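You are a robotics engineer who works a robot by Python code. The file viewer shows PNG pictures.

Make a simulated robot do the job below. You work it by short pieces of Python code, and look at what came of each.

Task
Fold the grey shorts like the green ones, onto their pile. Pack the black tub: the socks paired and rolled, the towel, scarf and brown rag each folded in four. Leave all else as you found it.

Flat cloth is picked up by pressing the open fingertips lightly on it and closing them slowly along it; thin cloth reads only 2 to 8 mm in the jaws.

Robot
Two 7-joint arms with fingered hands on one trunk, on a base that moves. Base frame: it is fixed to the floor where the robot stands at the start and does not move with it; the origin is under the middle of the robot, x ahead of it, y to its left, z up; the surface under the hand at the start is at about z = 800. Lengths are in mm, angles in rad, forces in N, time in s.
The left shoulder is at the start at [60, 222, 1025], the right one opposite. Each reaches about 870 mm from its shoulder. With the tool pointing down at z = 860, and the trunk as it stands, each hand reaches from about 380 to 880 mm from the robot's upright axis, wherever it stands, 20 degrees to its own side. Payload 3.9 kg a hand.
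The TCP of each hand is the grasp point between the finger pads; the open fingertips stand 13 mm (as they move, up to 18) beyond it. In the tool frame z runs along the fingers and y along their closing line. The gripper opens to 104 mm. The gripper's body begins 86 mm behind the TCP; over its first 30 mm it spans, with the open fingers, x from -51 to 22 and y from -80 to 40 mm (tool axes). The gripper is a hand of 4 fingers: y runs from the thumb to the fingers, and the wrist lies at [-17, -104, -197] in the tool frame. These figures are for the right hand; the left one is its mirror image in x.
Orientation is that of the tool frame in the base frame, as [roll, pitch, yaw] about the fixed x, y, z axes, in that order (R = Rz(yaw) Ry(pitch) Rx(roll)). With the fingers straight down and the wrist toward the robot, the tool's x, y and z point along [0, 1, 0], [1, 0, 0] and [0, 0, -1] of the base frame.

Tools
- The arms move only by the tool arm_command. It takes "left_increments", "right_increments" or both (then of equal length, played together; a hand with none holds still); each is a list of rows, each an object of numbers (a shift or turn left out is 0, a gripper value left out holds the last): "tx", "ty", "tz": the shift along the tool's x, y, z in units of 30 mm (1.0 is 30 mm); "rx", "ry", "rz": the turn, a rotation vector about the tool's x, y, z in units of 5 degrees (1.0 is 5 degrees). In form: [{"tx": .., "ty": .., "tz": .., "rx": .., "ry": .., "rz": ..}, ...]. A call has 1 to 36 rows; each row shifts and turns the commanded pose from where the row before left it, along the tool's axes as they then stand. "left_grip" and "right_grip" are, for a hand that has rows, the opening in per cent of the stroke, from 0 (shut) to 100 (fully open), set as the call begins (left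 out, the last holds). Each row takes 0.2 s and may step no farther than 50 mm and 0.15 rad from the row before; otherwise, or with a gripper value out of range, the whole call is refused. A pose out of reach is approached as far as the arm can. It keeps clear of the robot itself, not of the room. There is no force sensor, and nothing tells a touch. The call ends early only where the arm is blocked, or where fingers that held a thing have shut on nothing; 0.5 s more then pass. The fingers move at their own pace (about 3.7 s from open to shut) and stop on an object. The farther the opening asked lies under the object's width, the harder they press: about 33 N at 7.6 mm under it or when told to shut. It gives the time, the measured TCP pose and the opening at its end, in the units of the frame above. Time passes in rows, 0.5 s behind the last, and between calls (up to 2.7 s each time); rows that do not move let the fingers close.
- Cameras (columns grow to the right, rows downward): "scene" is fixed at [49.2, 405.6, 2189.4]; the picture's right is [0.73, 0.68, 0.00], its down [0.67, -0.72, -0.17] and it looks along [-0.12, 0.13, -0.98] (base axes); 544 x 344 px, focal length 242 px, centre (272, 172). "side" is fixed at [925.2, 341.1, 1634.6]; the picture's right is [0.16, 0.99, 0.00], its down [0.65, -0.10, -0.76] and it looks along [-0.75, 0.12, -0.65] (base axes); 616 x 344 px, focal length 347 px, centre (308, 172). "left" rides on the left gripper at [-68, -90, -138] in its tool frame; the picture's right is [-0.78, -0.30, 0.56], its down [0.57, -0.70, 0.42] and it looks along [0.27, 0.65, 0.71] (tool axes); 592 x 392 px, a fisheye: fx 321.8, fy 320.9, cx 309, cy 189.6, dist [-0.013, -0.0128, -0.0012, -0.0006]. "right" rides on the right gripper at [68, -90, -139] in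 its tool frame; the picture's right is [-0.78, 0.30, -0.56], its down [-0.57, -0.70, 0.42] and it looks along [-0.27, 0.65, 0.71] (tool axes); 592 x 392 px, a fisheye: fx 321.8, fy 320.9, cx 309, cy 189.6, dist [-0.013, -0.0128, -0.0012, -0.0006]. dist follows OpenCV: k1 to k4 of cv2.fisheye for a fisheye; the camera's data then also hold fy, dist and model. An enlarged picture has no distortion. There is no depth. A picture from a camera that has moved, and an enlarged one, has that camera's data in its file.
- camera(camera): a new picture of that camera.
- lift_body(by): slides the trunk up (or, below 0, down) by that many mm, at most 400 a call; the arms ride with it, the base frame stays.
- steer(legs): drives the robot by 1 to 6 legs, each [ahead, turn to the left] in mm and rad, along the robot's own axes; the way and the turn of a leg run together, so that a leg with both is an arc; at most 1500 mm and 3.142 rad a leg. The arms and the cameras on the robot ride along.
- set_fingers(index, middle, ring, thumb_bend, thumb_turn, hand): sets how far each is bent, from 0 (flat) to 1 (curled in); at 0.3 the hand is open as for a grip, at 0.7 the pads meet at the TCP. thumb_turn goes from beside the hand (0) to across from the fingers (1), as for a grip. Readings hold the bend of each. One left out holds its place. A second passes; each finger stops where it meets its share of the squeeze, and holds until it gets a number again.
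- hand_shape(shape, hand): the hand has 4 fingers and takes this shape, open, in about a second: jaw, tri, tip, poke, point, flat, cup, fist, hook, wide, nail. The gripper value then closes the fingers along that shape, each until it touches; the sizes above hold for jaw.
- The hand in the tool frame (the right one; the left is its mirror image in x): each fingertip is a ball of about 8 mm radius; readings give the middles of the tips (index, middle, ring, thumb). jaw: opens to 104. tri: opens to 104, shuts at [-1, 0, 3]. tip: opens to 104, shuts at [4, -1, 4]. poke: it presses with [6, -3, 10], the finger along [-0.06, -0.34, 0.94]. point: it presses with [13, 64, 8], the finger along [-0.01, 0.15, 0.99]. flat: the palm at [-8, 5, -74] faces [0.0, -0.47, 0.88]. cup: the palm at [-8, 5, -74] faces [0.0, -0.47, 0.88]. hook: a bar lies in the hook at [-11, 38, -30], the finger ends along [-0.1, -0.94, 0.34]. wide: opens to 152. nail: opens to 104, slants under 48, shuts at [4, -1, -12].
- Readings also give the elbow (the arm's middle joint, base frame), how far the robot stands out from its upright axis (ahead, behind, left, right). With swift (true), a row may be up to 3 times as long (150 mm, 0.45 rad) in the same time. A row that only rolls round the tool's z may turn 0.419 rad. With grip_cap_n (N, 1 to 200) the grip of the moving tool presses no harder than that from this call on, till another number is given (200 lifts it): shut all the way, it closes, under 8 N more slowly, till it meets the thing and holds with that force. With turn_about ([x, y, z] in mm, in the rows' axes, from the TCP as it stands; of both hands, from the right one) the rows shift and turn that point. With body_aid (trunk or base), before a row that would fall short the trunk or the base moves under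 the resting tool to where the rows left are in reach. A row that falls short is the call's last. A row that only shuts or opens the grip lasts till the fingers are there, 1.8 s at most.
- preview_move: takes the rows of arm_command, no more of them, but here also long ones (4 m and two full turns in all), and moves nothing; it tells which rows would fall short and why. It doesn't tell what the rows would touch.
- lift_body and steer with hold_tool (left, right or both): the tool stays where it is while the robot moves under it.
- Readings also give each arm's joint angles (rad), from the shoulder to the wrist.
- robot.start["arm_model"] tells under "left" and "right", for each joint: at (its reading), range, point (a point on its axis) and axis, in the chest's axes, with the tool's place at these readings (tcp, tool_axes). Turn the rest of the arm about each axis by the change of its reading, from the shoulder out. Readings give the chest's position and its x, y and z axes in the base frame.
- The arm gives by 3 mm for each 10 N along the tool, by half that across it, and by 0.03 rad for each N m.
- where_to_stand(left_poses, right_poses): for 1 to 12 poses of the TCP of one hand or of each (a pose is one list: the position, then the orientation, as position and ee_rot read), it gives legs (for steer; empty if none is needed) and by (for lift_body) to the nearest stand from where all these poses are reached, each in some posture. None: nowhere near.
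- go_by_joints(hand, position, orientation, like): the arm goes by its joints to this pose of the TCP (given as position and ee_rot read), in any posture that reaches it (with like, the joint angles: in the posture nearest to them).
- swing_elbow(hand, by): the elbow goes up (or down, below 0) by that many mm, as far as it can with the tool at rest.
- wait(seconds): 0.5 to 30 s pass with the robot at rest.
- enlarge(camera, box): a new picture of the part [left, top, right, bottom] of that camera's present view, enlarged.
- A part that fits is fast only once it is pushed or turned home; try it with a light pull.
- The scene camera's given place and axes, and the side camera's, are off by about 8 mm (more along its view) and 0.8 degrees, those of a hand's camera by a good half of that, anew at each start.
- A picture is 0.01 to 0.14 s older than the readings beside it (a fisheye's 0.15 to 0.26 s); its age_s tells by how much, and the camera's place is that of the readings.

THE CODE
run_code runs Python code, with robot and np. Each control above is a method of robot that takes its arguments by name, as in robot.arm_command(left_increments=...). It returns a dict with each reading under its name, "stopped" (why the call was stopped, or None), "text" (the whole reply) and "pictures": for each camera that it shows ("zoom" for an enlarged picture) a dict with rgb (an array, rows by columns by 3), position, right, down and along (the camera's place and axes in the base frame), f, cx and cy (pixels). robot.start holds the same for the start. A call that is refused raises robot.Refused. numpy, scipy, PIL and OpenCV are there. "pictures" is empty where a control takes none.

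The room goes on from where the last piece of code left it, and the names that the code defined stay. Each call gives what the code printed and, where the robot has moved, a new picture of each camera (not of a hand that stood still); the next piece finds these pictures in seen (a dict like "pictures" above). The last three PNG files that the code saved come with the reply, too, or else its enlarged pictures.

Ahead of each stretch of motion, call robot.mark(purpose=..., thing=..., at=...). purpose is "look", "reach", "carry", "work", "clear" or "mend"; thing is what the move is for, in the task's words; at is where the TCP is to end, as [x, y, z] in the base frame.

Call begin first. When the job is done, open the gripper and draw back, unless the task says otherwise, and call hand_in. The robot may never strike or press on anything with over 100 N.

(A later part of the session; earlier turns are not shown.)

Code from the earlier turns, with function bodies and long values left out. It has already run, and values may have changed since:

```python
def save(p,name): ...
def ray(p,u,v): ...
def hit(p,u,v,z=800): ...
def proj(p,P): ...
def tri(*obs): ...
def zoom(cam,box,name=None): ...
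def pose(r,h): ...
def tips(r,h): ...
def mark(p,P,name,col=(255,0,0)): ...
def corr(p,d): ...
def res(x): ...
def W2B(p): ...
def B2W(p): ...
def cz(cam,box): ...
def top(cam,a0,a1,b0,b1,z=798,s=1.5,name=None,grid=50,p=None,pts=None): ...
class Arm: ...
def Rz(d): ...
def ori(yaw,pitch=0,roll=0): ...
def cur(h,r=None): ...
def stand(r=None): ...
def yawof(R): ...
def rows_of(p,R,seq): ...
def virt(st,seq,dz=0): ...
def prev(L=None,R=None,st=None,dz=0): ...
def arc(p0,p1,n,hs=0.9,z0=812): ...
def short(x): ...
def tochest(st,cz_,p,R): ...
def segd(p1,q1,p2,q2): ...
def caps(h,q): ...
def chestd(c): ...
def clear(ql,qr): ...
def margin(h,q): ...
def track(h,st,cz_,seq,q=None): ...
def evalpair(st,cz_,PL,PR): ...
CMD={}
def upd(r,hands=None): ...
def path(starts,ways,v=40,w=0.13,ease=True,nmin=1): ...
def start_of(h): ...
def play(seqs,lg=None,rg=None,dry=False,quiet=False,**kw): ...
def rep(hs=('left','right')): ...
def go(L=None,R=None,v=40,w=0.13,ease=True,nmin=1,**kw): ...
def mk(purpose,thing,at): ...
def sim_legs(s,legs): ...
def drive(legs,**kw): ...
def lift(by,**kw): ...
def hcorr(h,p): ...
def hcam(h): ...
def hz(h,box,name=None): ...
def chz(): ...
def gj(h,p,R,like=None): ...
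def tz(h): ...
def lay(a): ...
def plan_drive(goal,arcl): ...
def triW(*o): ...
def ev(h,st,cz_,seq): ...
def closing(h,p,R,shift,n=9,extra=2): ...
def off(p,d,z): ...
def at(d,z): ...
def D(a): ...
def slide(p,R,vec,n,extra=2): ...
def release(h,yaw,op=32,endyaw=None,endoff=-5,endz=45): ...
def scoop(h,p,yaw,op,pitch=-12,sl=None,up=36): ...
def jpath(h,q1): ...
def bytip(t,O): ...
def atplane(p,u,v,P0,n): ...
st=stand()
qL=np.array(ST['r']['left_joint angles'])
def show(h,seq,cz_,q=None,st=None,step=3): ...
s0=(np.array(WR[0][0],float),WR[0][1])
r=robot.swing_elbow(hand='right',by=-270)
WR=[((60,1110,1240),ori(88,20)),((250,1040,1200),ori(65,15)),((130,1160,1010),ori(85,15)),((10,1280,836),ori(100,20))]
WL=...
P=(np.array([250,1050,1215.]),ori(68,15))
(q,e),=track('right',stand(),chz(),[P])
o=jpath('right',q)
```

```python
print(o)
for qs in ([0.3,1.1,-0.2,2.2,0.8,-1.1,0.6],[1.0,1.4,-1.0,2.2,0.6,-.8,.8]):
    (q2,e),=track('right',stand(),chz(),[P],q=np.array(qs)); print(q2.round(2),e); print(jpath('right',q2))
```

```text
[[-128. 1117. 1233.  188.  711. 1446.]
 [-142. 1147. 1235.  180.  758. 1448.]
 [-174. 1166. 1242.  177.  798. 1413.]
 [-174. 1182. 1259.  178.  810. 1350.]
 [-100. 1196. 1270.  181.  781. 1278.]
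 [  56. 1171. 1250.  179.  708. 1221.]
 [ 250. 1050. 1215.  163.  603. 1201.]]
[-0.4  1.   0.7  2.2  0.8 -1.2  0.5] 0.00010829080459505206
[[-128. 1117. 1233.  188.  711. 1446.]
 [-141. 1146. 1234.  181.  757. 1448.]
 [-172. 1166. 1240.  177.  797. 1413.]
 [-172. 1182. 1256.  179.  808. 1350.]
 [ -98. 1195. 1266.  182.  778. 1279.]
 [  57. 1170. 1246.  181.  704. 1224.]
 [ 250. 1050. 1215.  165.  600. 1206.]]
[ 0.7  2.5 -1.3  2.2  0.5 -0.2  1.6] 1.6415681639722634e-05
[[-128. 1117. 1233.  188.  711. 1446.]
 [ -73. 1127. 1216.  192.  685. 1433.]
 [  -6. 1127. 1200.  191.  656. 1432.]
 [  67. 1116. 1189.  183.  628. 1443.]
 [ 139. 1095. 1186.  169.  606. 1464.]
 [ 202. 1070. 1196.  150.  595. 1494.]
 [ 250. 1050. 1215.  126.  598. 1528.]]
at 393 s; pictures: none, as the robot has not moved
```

```python
mk('carry','brown rag',(250,1050,1215))
gj('right',*P,like=q)
WR=[((215,1080,1150),ori(73,15)),((130,1160,1010),ori(85,15)),((70,1220,920),ori(92,18)),((5,1285,836),ori(100,20))]
WL=[((-400,1150,1205),ori(62,20)),((-270,1140,1165),ori(55,15)),((-440,1140,990),ori(68,10)),((-600,1140,838),ori(80,5))]
sl=path({'left':start_of('left')},{'left':WL},v=38)['left']; sr=path({'right':start_of('right')},{'right':WR},v=28)['right']
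x=play({'left':sl,'right':sr},dry=True)
if x.get('every row is in reach') is not None:
    mk('carry','brown rag and checked towel',(5,1285,836))
    play({'left':sl,'right':sr})
    top('scene',-750,350,850,1500,s=1.1,name='/tmp/z1.png'); zoom('side',[300,10,480,130],'/tmp/z2.png')
```

```text
None
right t 398.4 at [ 250.5 1049.7 1215.1] yaw 68 err None w 0.0 q [-0.6  1.1  0.8  2.2  0.9 -1.1  0.6] elb [ 180.  570. 1266.]
21 rows: every row is in reach
left t 403.5 at [-601.6 1140.4  838.3] yaw 80 err [-1.6  0.4  0.3] w 0.0 q [ 0.   0.8 -0.6  1.7  0.3 -0.6  0.6] elb [-731.  706. 1135.]
right t 403.5 at [   3.1 1285.7  837. ] yaw 100 err [-1.9  0.7  1. ] w 0.0 q [ 0.4  0.6 -0.6  1.1  0.4 -0.2  0.4] elb [  50.  803. 1120.]
at 404 s; pictures: scene, right, left, side, z1.png, z2.png
```

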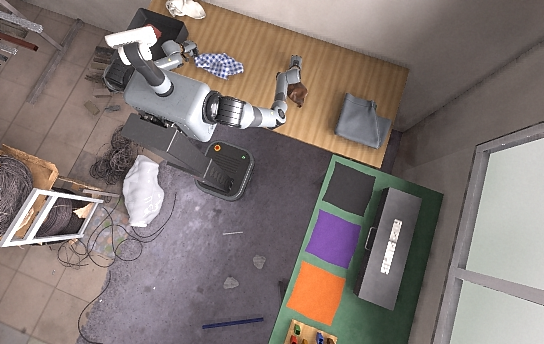

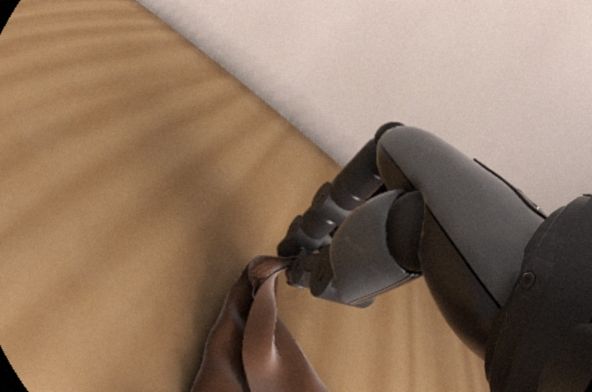

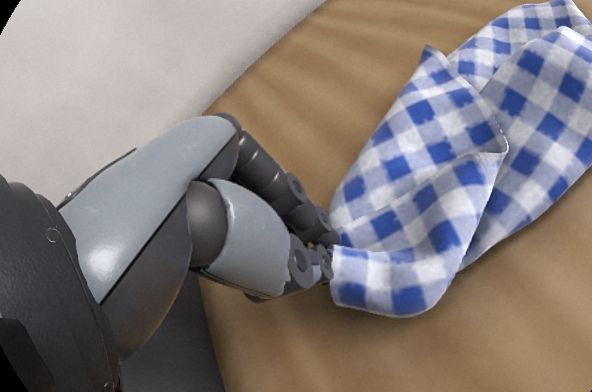

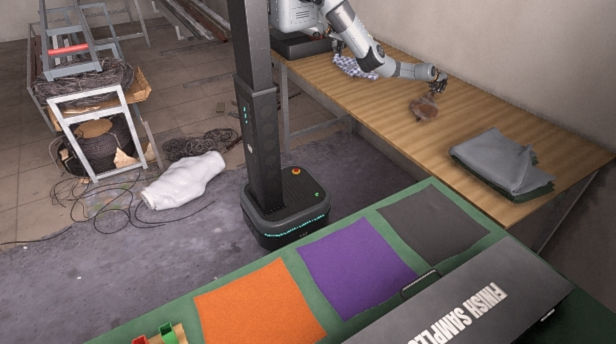

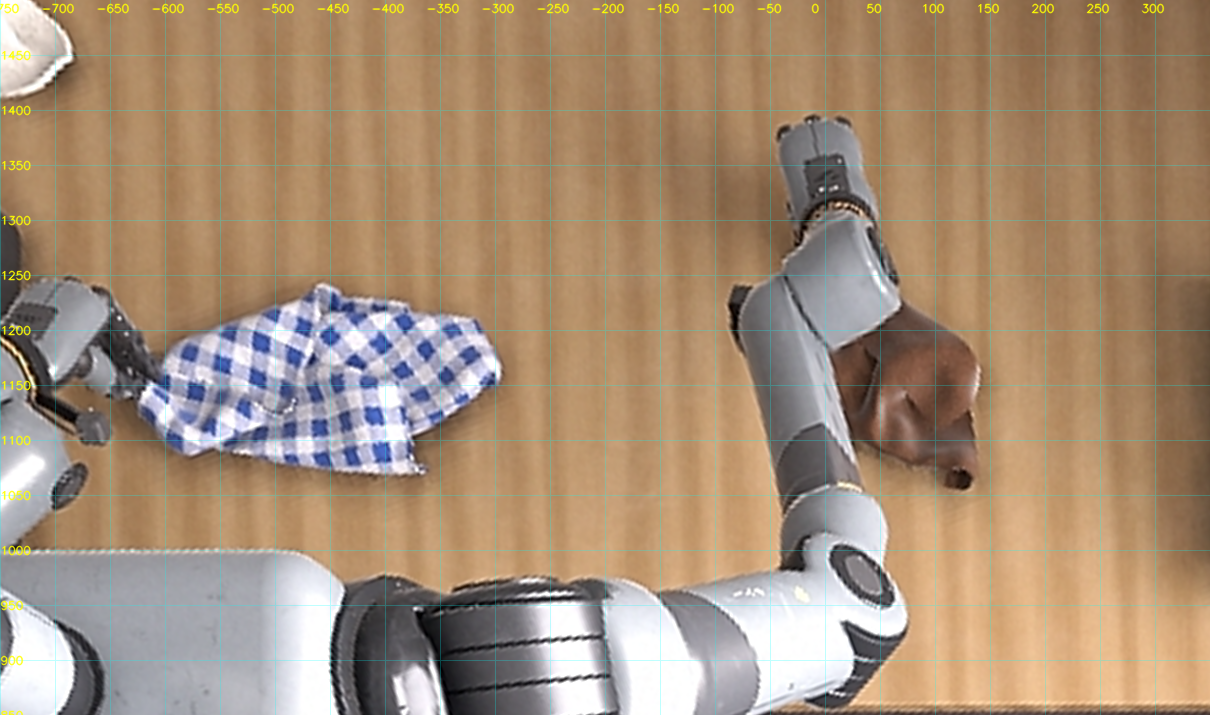

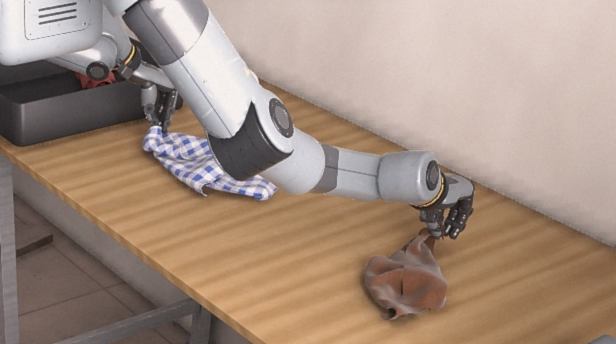

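```python
zc=cz('scene',[188,44,252,86]); save(zc,'/tmp/z1.png')
zl=hz('left',[330,0,592,262],'/tmp/z2.png')
zl2=hz('left',[300,180,480,360],'/tmp/z3.png')
```

```text
at 404 s; pictures: z1.png, z2.png, z3.png
```

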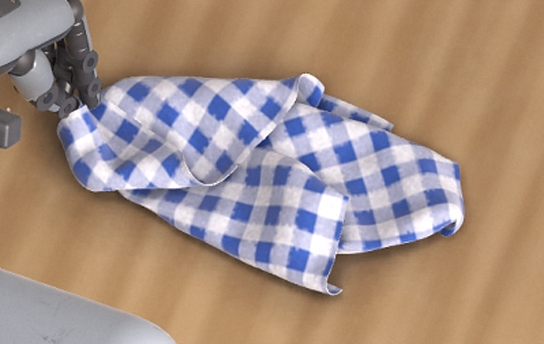

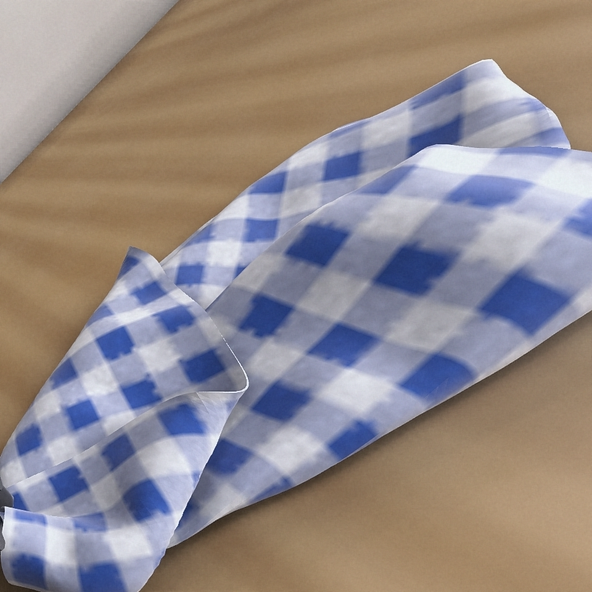

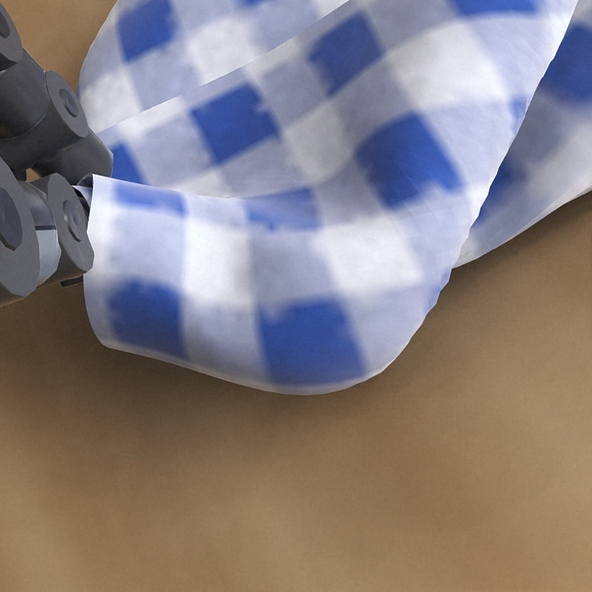

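```python
mk('clear','brown rag',(0,1270,900))
p0,R0=CMD['right']
play({'right':[(p0+[0,0,1.],R0)]*4},rg=35,quiet=True)
mk('reach','checked towel',(-270,1110,940))
WR=[((-10,1290,900),ori(102,18)),((-140,1200,960),ori(108,10)),((-250,1110,945),ori(115,0))]
x=go(R=WR,dry=True)
if x.get('every row is in reach') is not None:
    go(R=WR,rg=45)
    lift(-130,hold_tool='both'); rep()
    top('scene',-750,350,850,1500,s=1.1,name='/tmp/z1.png'); zr=hz('right',[0,20,330,350],'/tmp/z2.png')
```

```text
11 rows: every row is in reach
right t 407.8 at [-251.8 1112.1  947.1] yaw 115 err [-1.8  2.1  2.1] w 46.8 q [ 0.3  0.6 -0.9  2.   0.3 -1.1  0.7] elb [  59.  782. 1114.]
chest [-511.2, 438.6, 1213.5] None
left t 410.3 at [-601.5 1141.1  838.8] yaw 80 err None w 0.0 q [ 0.1  1.1 -0.5  2.   0.5 -0.8  0.7] elb [-779.  706. 1066.]
right t 410.3 at [-251.4 1112.5  947.8] yaw 115 err None w 46.8 q [ 0.5  0.7 -0.7  2.2  0.5 -1.4  0.7] elb [  66.  826. 1015.]
at 410 s; pictures: scene, right, side, z1.png, z2.png
```

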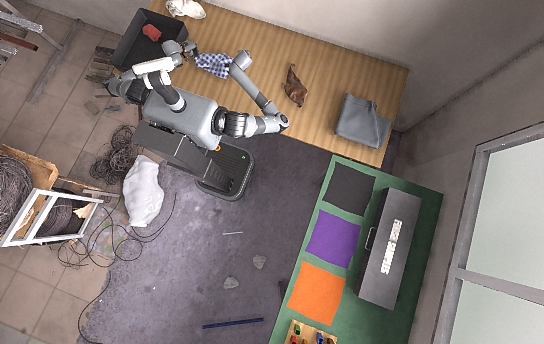

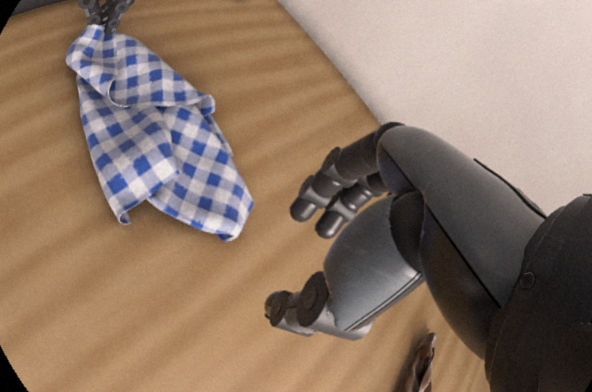

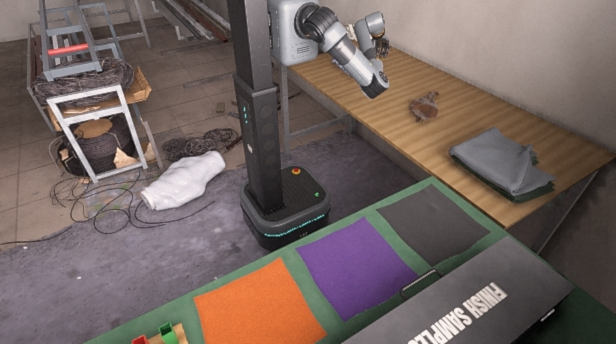

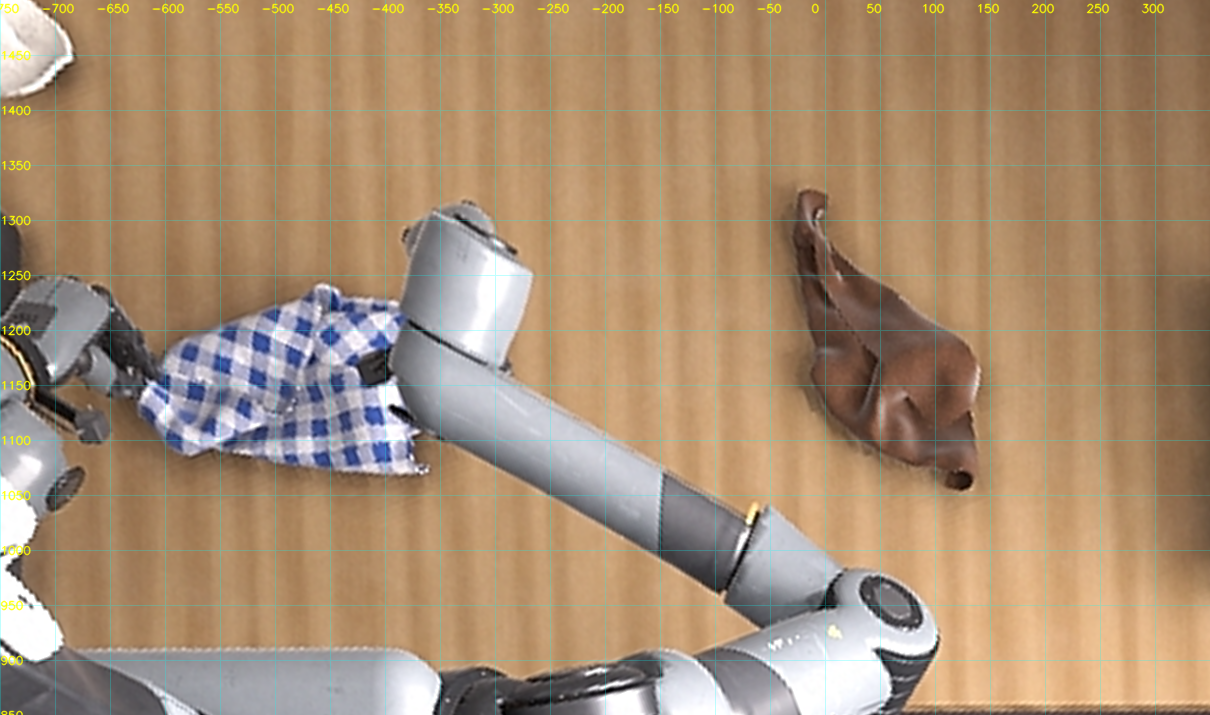

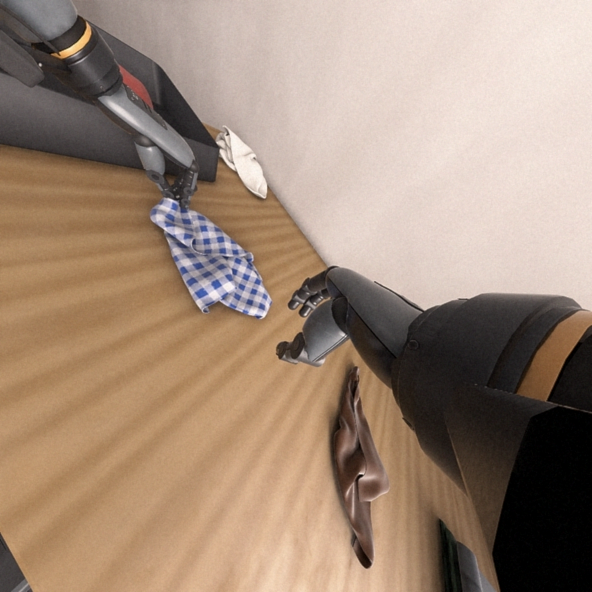

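```python
zr1=hz('right',[90,140,190,240],'/tmp/z1.png'); zr2=hz('right',[165,85,275,250],'/tmp/z2.png'); zr3=hz('right',[55,5,175,125],'/tmp/z3.png')
```

```text
at 410 s; pictures: z1.png, z2.png, z3.png
```

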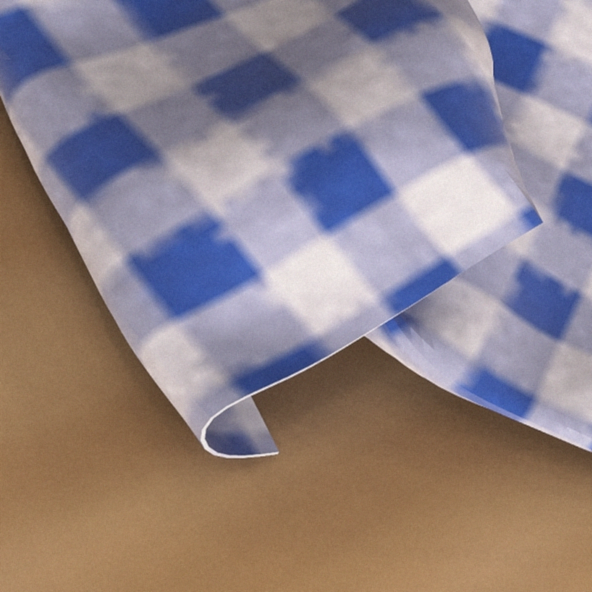

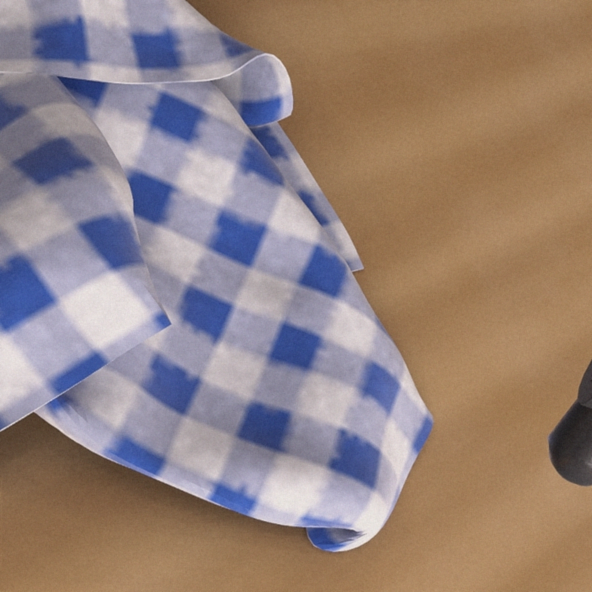

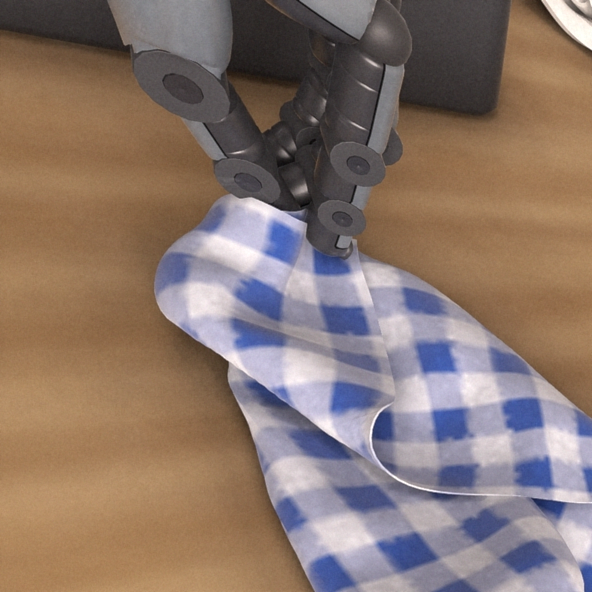

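```python
print('P1 tip',triW((zr1,277,453),(zc,343,293)))
print('P1 fold',triW((zr1,203,440),(zc,328,290)))
print('edge end',triW((zr1,541,222),(zc,348,198)))
print('tail curl',triW((zr2,335,548),(zc,450,235)))
print('tail pt',triW((zr2,432,420),(zc,460,165)))
print('B',triW((zr2,362,268),(zc,393,126)))
top(None,-480,-240,1020,1260,z=803,s=3,name='/tmp/z1.png',grid=20,p=hz('right',[85,85,275,275]));
```

```text
P1 tip (array([-357.3, 1075.5,  795.9]), [1.1, 1.1])
P1 fold (array([-358.3, 1060.3,  821.9]), [1.4, 1.4])
edge end (array([-357.6, 1115.3,  862.5]), [1.2, 1.2])
tail curl (array([-293.5, 1142.7,  812.4]), [1.1, 1.1])
tail pt (array([-313. , 1206.9,  800.3]), [0.5, 0.5])
B (array([-370.2, 1213.7,  809.4]), [1.5, 1.5])
at 410 s; pictures: z1.png
```

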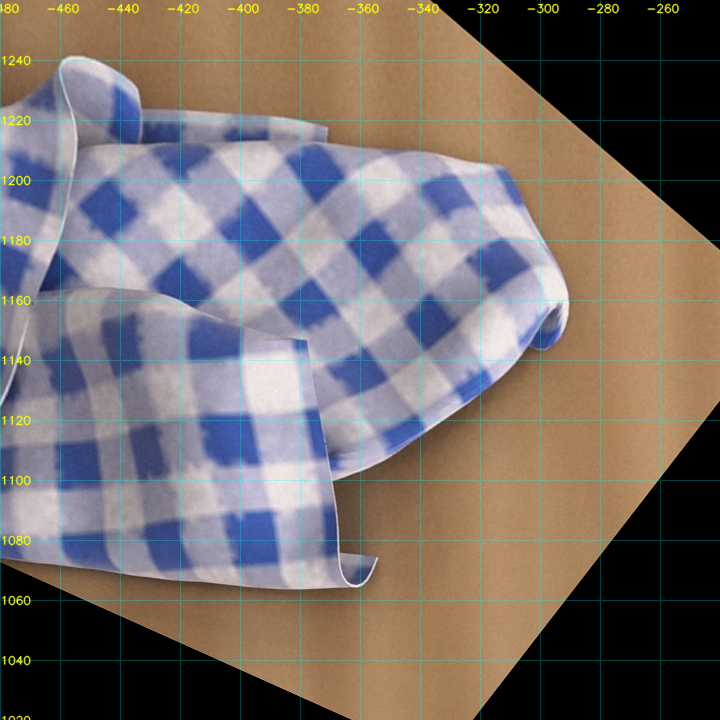

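```python
mk('clear','checked towel',(-600,1135,900))
p0,R0=start_of('left')
play({'left':[(p0+[0,0,1.],R0)]*4},lg=38,quiet=True)
mk('reach','checked towel',(-370,1066,880))
WL=[((-612,1138,895),ori(80,3)),((-490,1090,925),ori(80,0)),((-371,1064,890),ori(80,0))]
WR=[((-225,1135,940),ori(108,0)),((-195,1165,925),ori(100,0)),((-170,1185,900),ori(95,0))]
x=go(L=WL,R=WR,dry=True)
if x.get('every row is in reach') is not None:
    go(L=WL,R=WR,lg=42,rg=62)
    zl=hz('left',[230,130,490,390],'/tmp/z1.png'); zr=hz('right',[40,40,340,340],'/tmp/z2.png')
```

```text
10 rows: every row is in reach
left t 413.8 at [-371.  1063.   888.9] yaw 80 err [ 0.  -1.  -1.1] w 44.1 q [ 0.4  0.8 -1.   2.3  0.2 -1.4  1.1] elb [-702.  795. 1012.]
right t 413.8 at [-169.7 1184.9  899.8] yaw 95 err [ 0.3 -0.1 -0.2] w 61.6 q [ 0.4  0.7 -0.7  2.   0.4 -1.4  0.8] elb [  67.  818. 1011.]
at 414 s; pictures: scene, right, left, side, z1.png, z2.png
```

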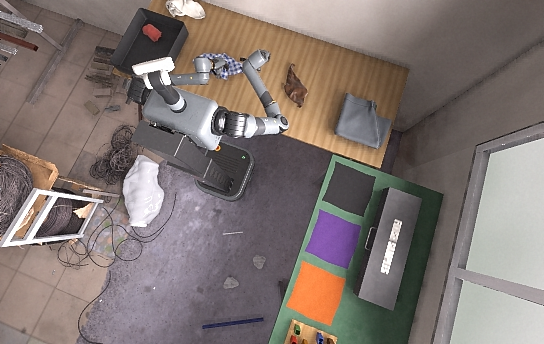

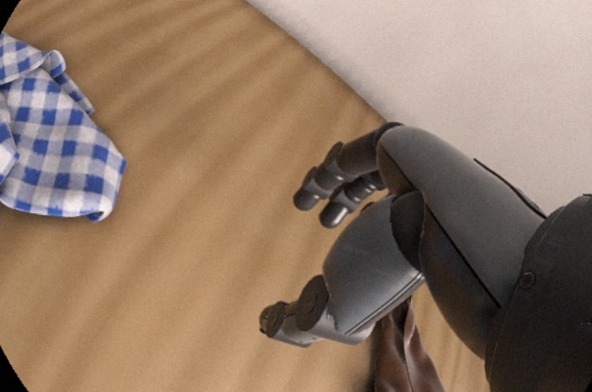

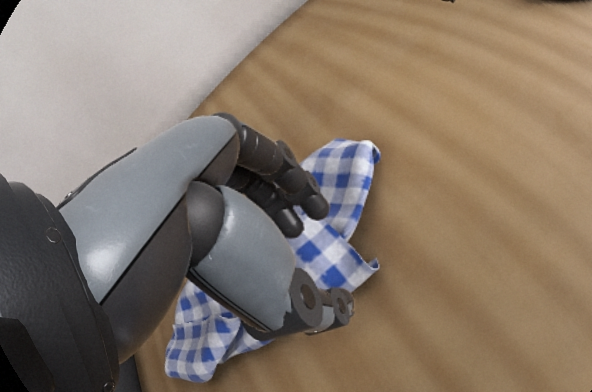

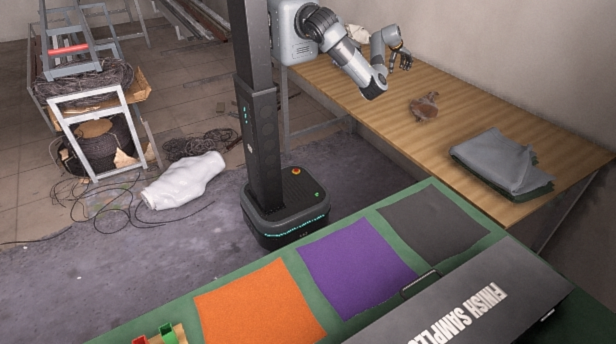

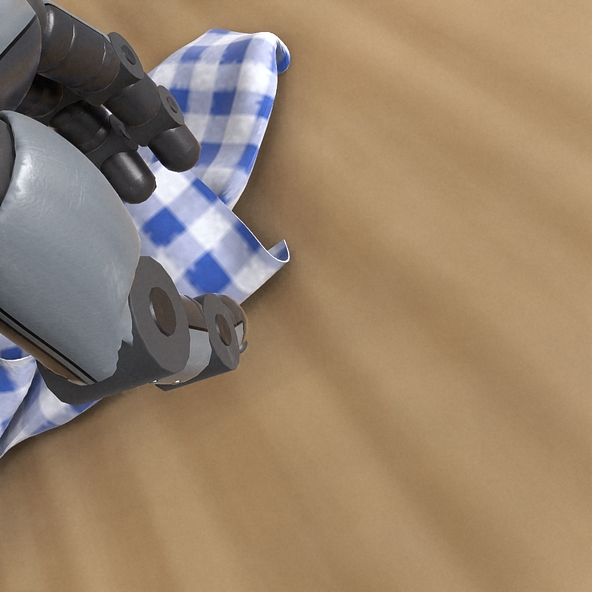

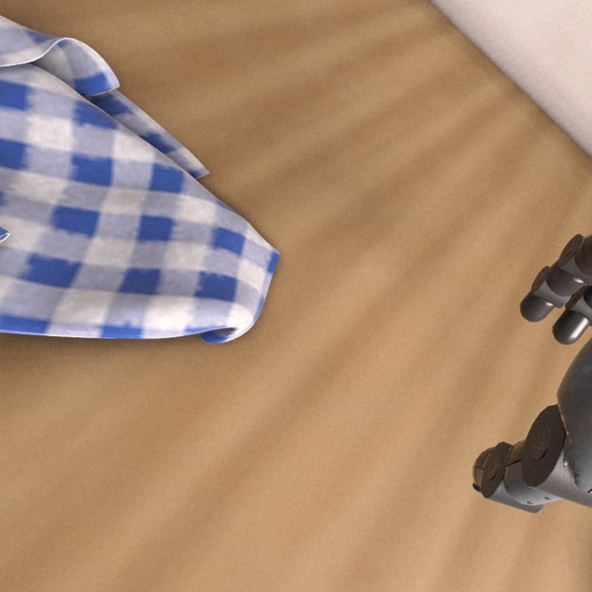

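```python
print(triW((zl,283,240),(zr1,277,453)),triW((zl,289,258),(zr1,203,440)), B2W(hit(zl,283,240,z=800)))
mk('reach','checked towel',(-370,1064,816))
go(L=[((-370,1064,816),ori(80,0))],v=22,nmin=4)
hz('left',[230,130,490,390],'/tmp/z1.png')
play({'left':slide(*CMD['left'],np.zeros(3),8,1)},lg=0)
hz('left',[230,130,490,390],'/tmp/z2.png');
```

```text
(array([-358.1, 1076.8,  796.7]), [2.2, 2.2]) (array([-360.5, 1063.4,  810.4]), [0.1, 0.1]) [-359.6 1076.4  800. ]
left t 415.2 at [-369.7 1062.2  816. ] yaw 80 err [ 0.3 -1.8 -0. ] w 44.1 q [ 0.3  0.7 -1.   2.1  0.  -1.3  1.1] elb [-696.  774.  997.]
left t 418.8 at [-369.8 1062.4  814.8] yaw 80 err [ 0.2 -1.6 -1.2] w 0.0 q [ 0.3  0.7 -1.   2.1  0.  -1.3  1.1] elb [-696.  774.  997.]
at 419 s; pictures: scene, left, side, z1.png, z2.png
```

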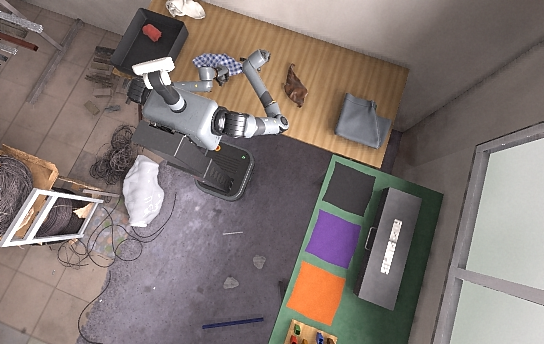

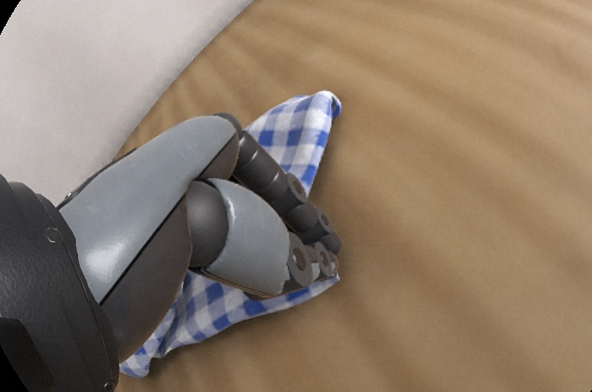

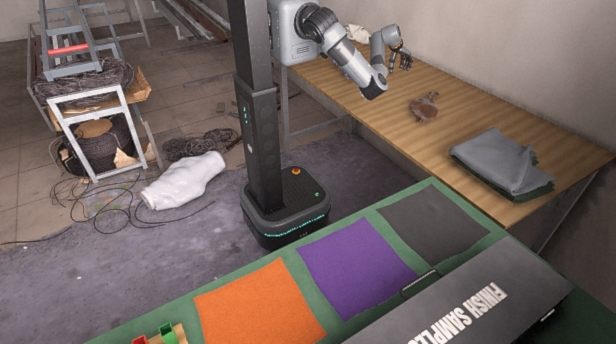

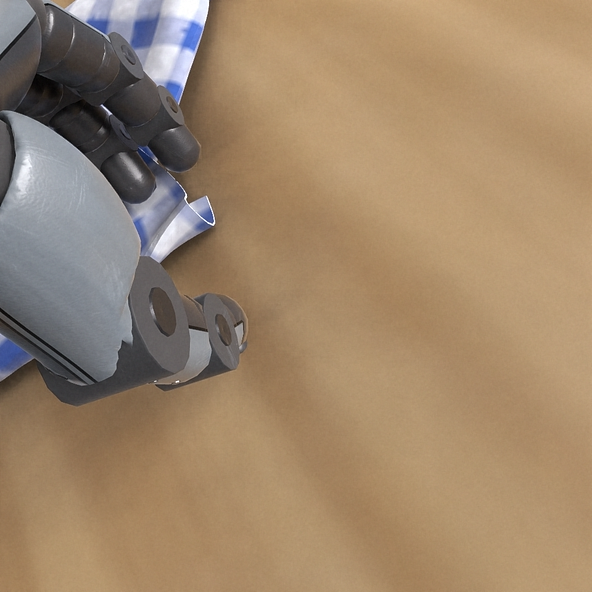

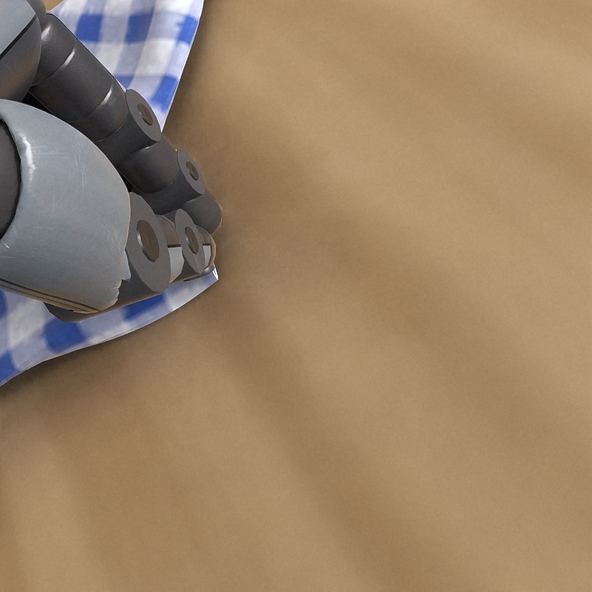

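```python
mk('work','checked towel',(-480,1020,890))
go(L=[((-385,1055,850),ori(80,0)),((-480,1020,895),ori(80,0))],v=28)
hz('left',[150,130,490,390],'/tmp/z1.png'); zr=hz('right',[0,20,230,250],'/tmp/z2.png'); top('scene',-700,-150,900,1350,s=2,name='/tmp/z3.png');
```

```text
left t 420.7 at [-480.2 1018.7  893.9] yaw 80 err [-0.2 -1.3 -1.1] w 0.0 q [ 0.1  1.2 -0.7  2.5  0.3 -1.2  1.1] elb [-789.  703. 1085.]
at 423 s; pictures: scene, left, side, z1.png, z2.png, z3.png
```

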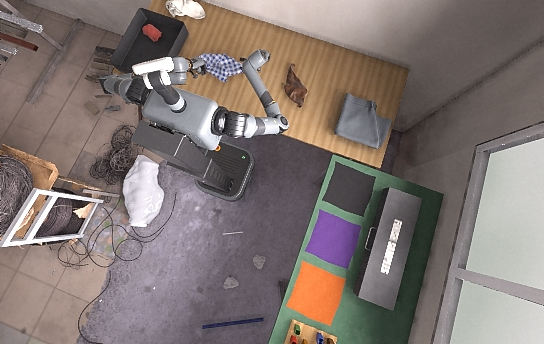

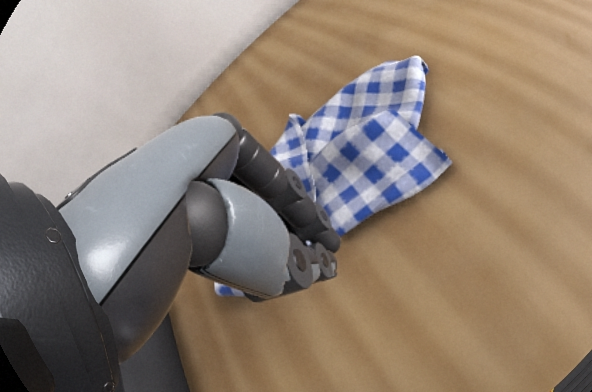

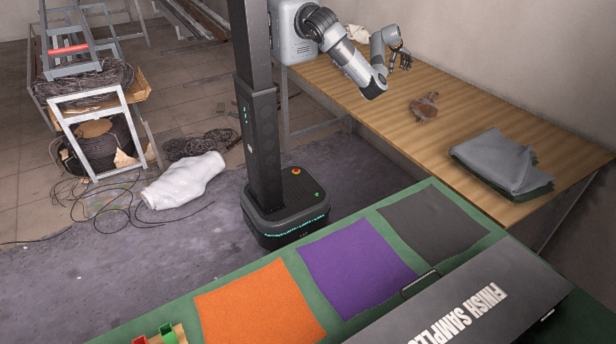

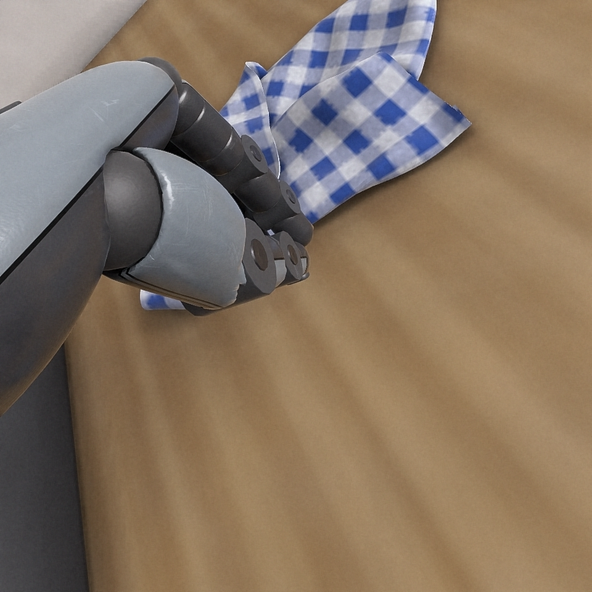

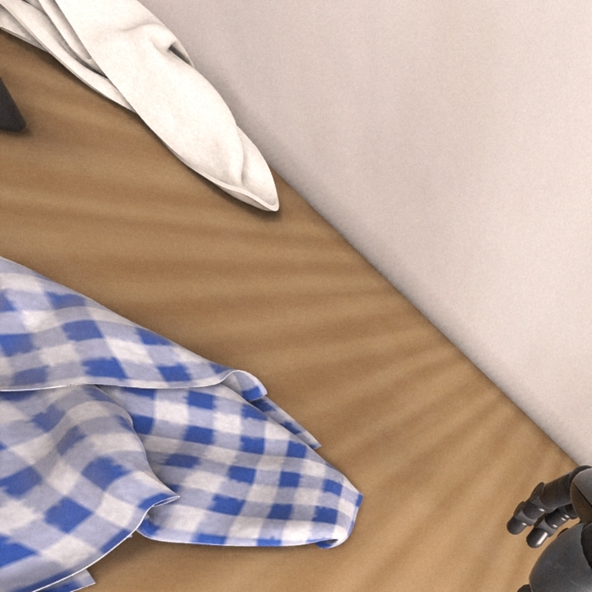

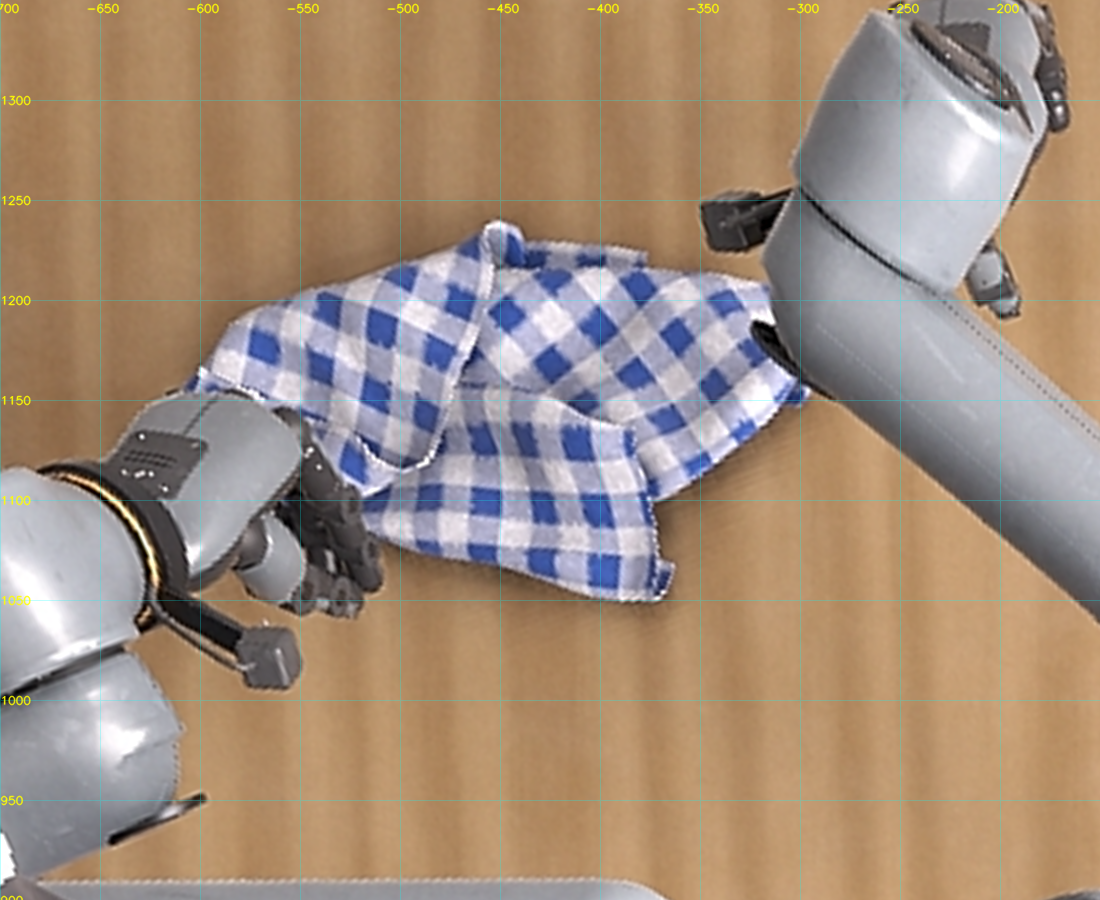

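```python
mk('mend','checked towel',(-378,1064,811))
go(L=[((-400,1055,880),ori(80,0)),((-378,1064,850),ori(80,0)),((-378,1064,811),ori(80,0))],v=25,lg=48)
hz('left',[230,130,490,390],'/tmp/z1.png');
```

```text
left t 425.6 at [-377.5 1062.9  812.4] yaw 80 err [ 0.5 -1.1  1.4] w 48.8 q [ 0.3  0.8 -1.1  2.1  0.  -1.2  1.1] elb [-704.  772. 1003.]
at 426 s; pictures: scene, left, side, z1.png
```

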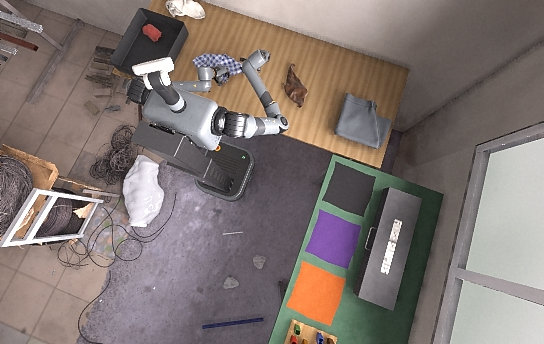

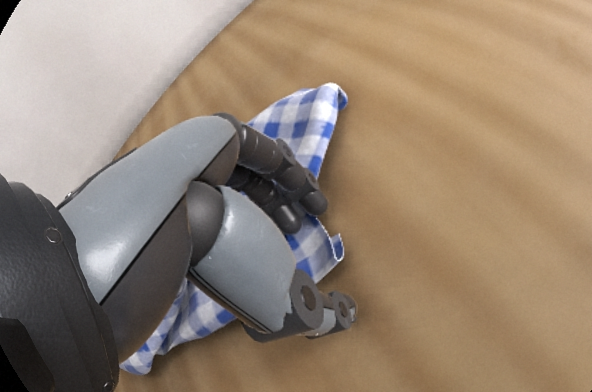

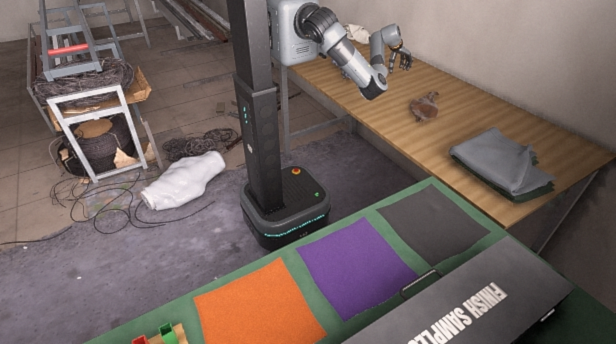

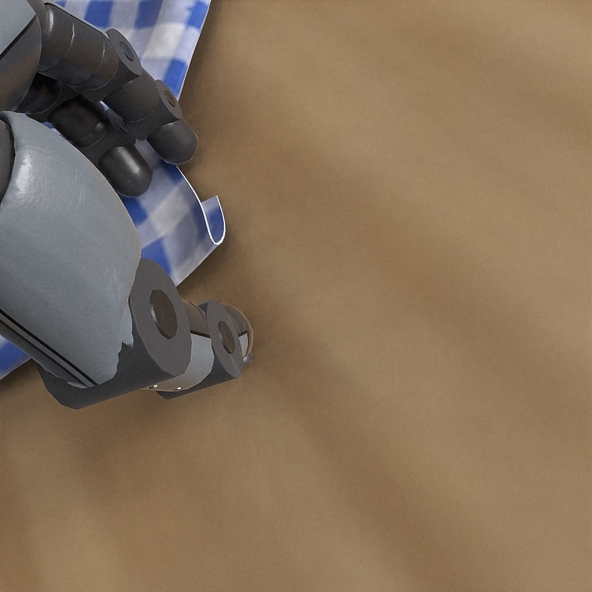

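```python
p0,R0=CMD['left']; R1=ori(80,-2)
play({'left':[(p0+[0,0,-1.],R1)]*10},lg=0)
hz('left',[230,130,490,390],'/tmp/z1.png')
go(L=[((-392,1055,850),ori(80,0))],v=20)
hz('left',[230,130,490,390],'/tmp/z2.png');
```

```text
left t 428.1 at [-376.2 1062.5  810.9] yaw 80 err [ 1.8 -1.5  0.9] w 0.0 q [ 0.3  0.7 -1.   2.1  0.1 -1.3  1.1] elb [-701.  778. 1003.]
left t 429.5 at [-392.5 1053.4  849.2] yaw 80 err [-0.5 -1.6 -0.8] w 0.0 q [ 0.3  0.8 -1.   2.2  0.1 -1.3  1.1] elb [-720.  768. 1015.]
at 430 s; pictures: scene, left, side, z1.png, z2.png
```

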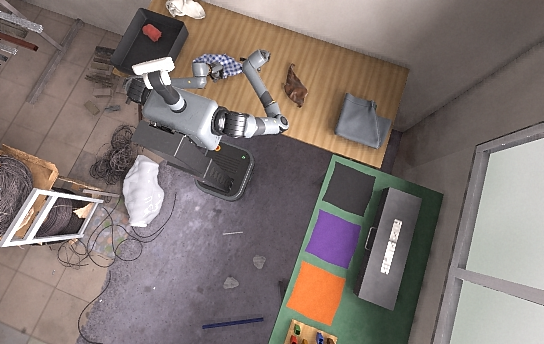

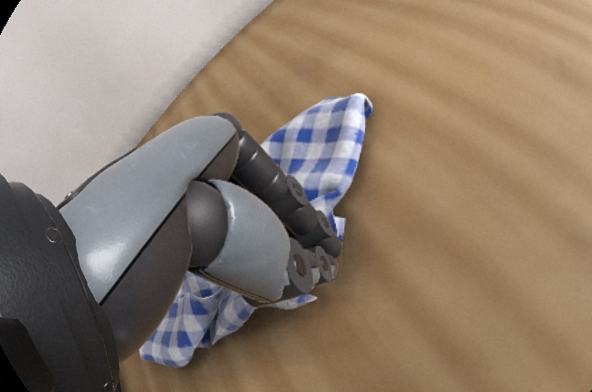

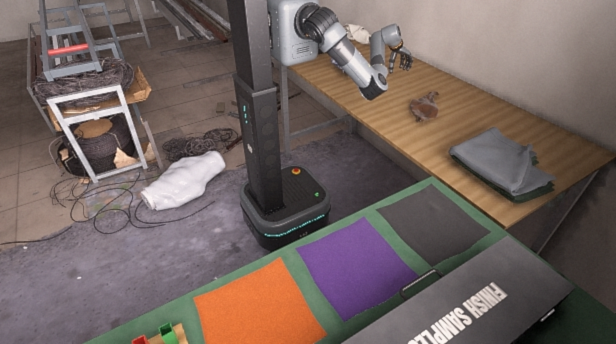

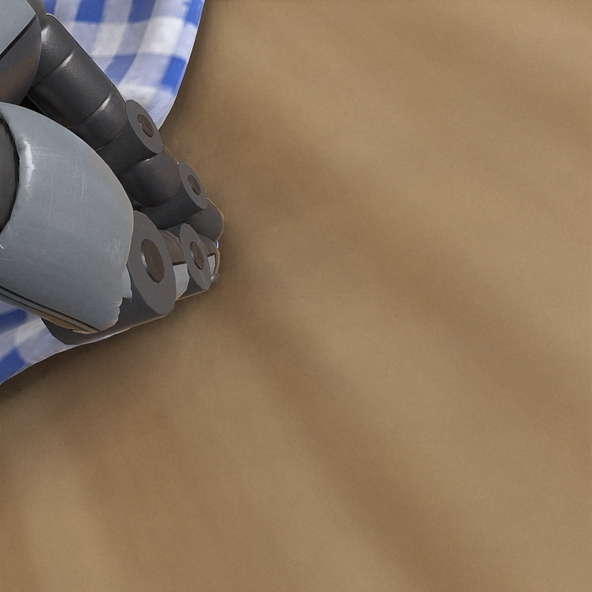

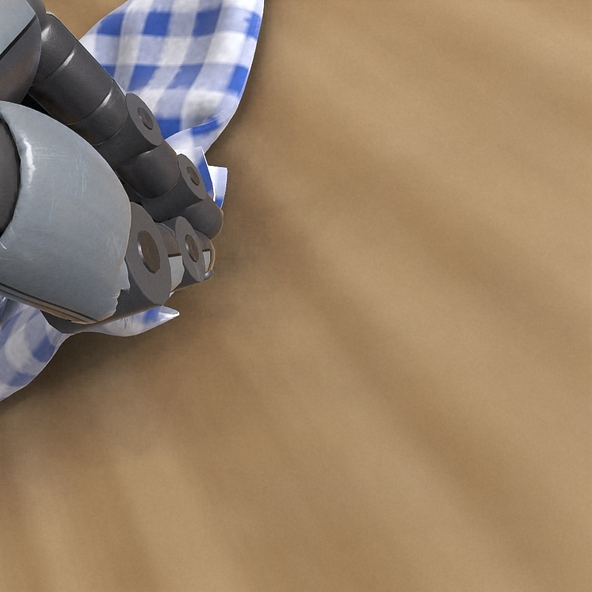

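```python
top('scene',-600,-250,950,1300,s=2.4,name='/tmp/z1.png'); hz('right',[0,130,130,330],'/tmp/z2.png'); zoom('side',[335,45,405,95],'/tmp/z3.png');
```

```text
at 430 s; pictures: z1.png, z2.png, z3.png
```

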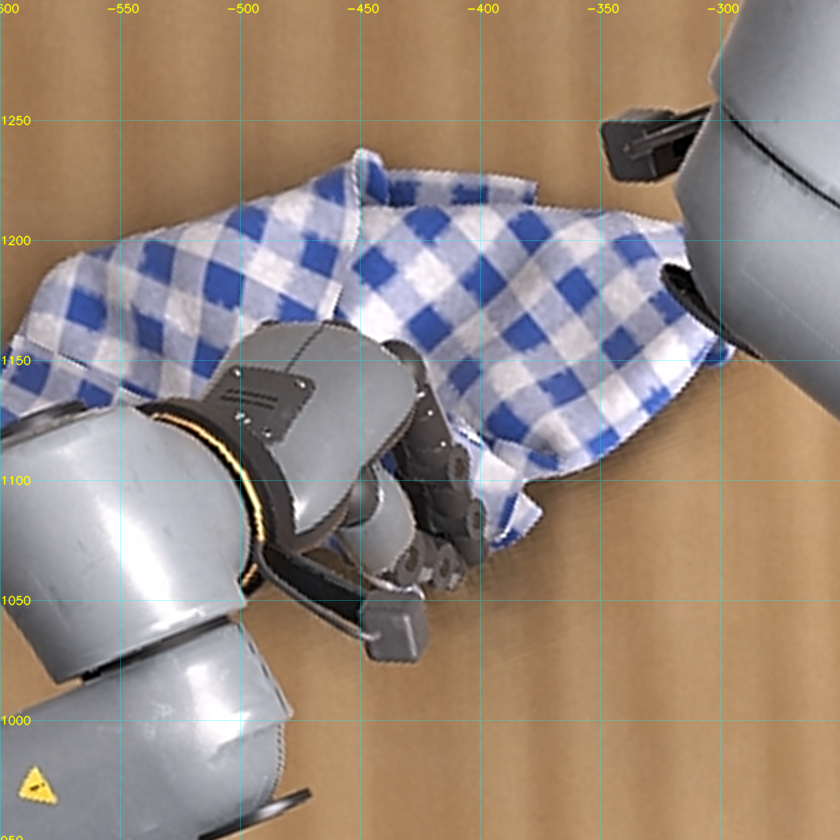

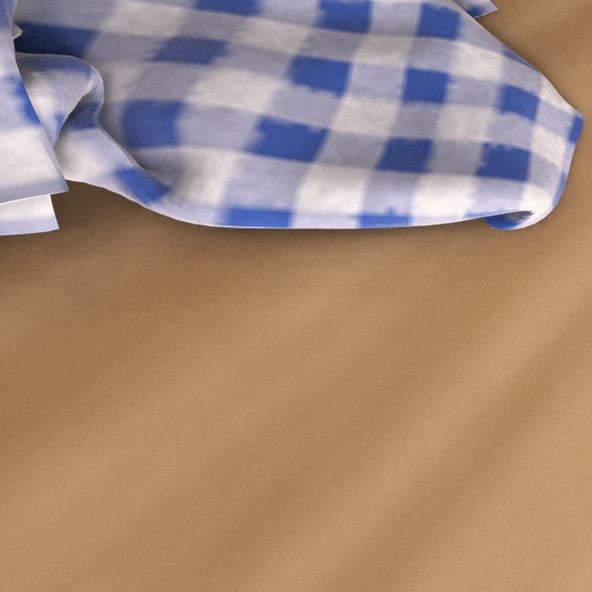

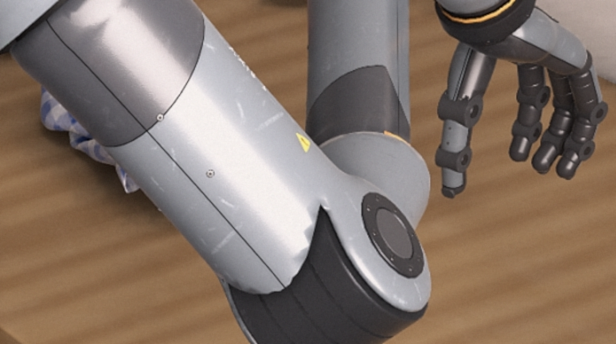

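```python
mk('reach','checked towel',(-300,1176,870))
WL=[((-500,1040,900),ori(75,0))]; WR=[((-290,1176,875),ori(100,0))]
x=go(L=WL,R=WR,v=28,dry=True)
if x.get('every row is in reach') is not None:
    go(L=WL,R=WR,v=28)
    hz('left',[200,100,490,390],'/tmp/z1.png'); zr=hz('right',[130,130,390,390],'/tmp/z2.png'); hz('right',[0,40,220,330],'/tmp/z3.png')
```

```text
6 rows: every row is in reach
left t 431.2 at [-499.9 1038.2  898.6] yaw 75 err [ 0.1 -1.8 -1.4] w 0.0 q [ 0.1  1.3 -0.6  2.5  0.4 -1.1  1. ] elb [-803.  707. 1114.]
right t 431.2 at [-289.9 1175.4  874.8] yaw 100 err [ 0.1 -0.6 -0.2] w 61.6 q [ 0.6  0.4 -0.9  1.8  0.2 -1.4  0.9] elb [  2. 851. 997.]
at 431 s; pictures: scene, right, left, side, z1.png, z2.png, z3.png
```

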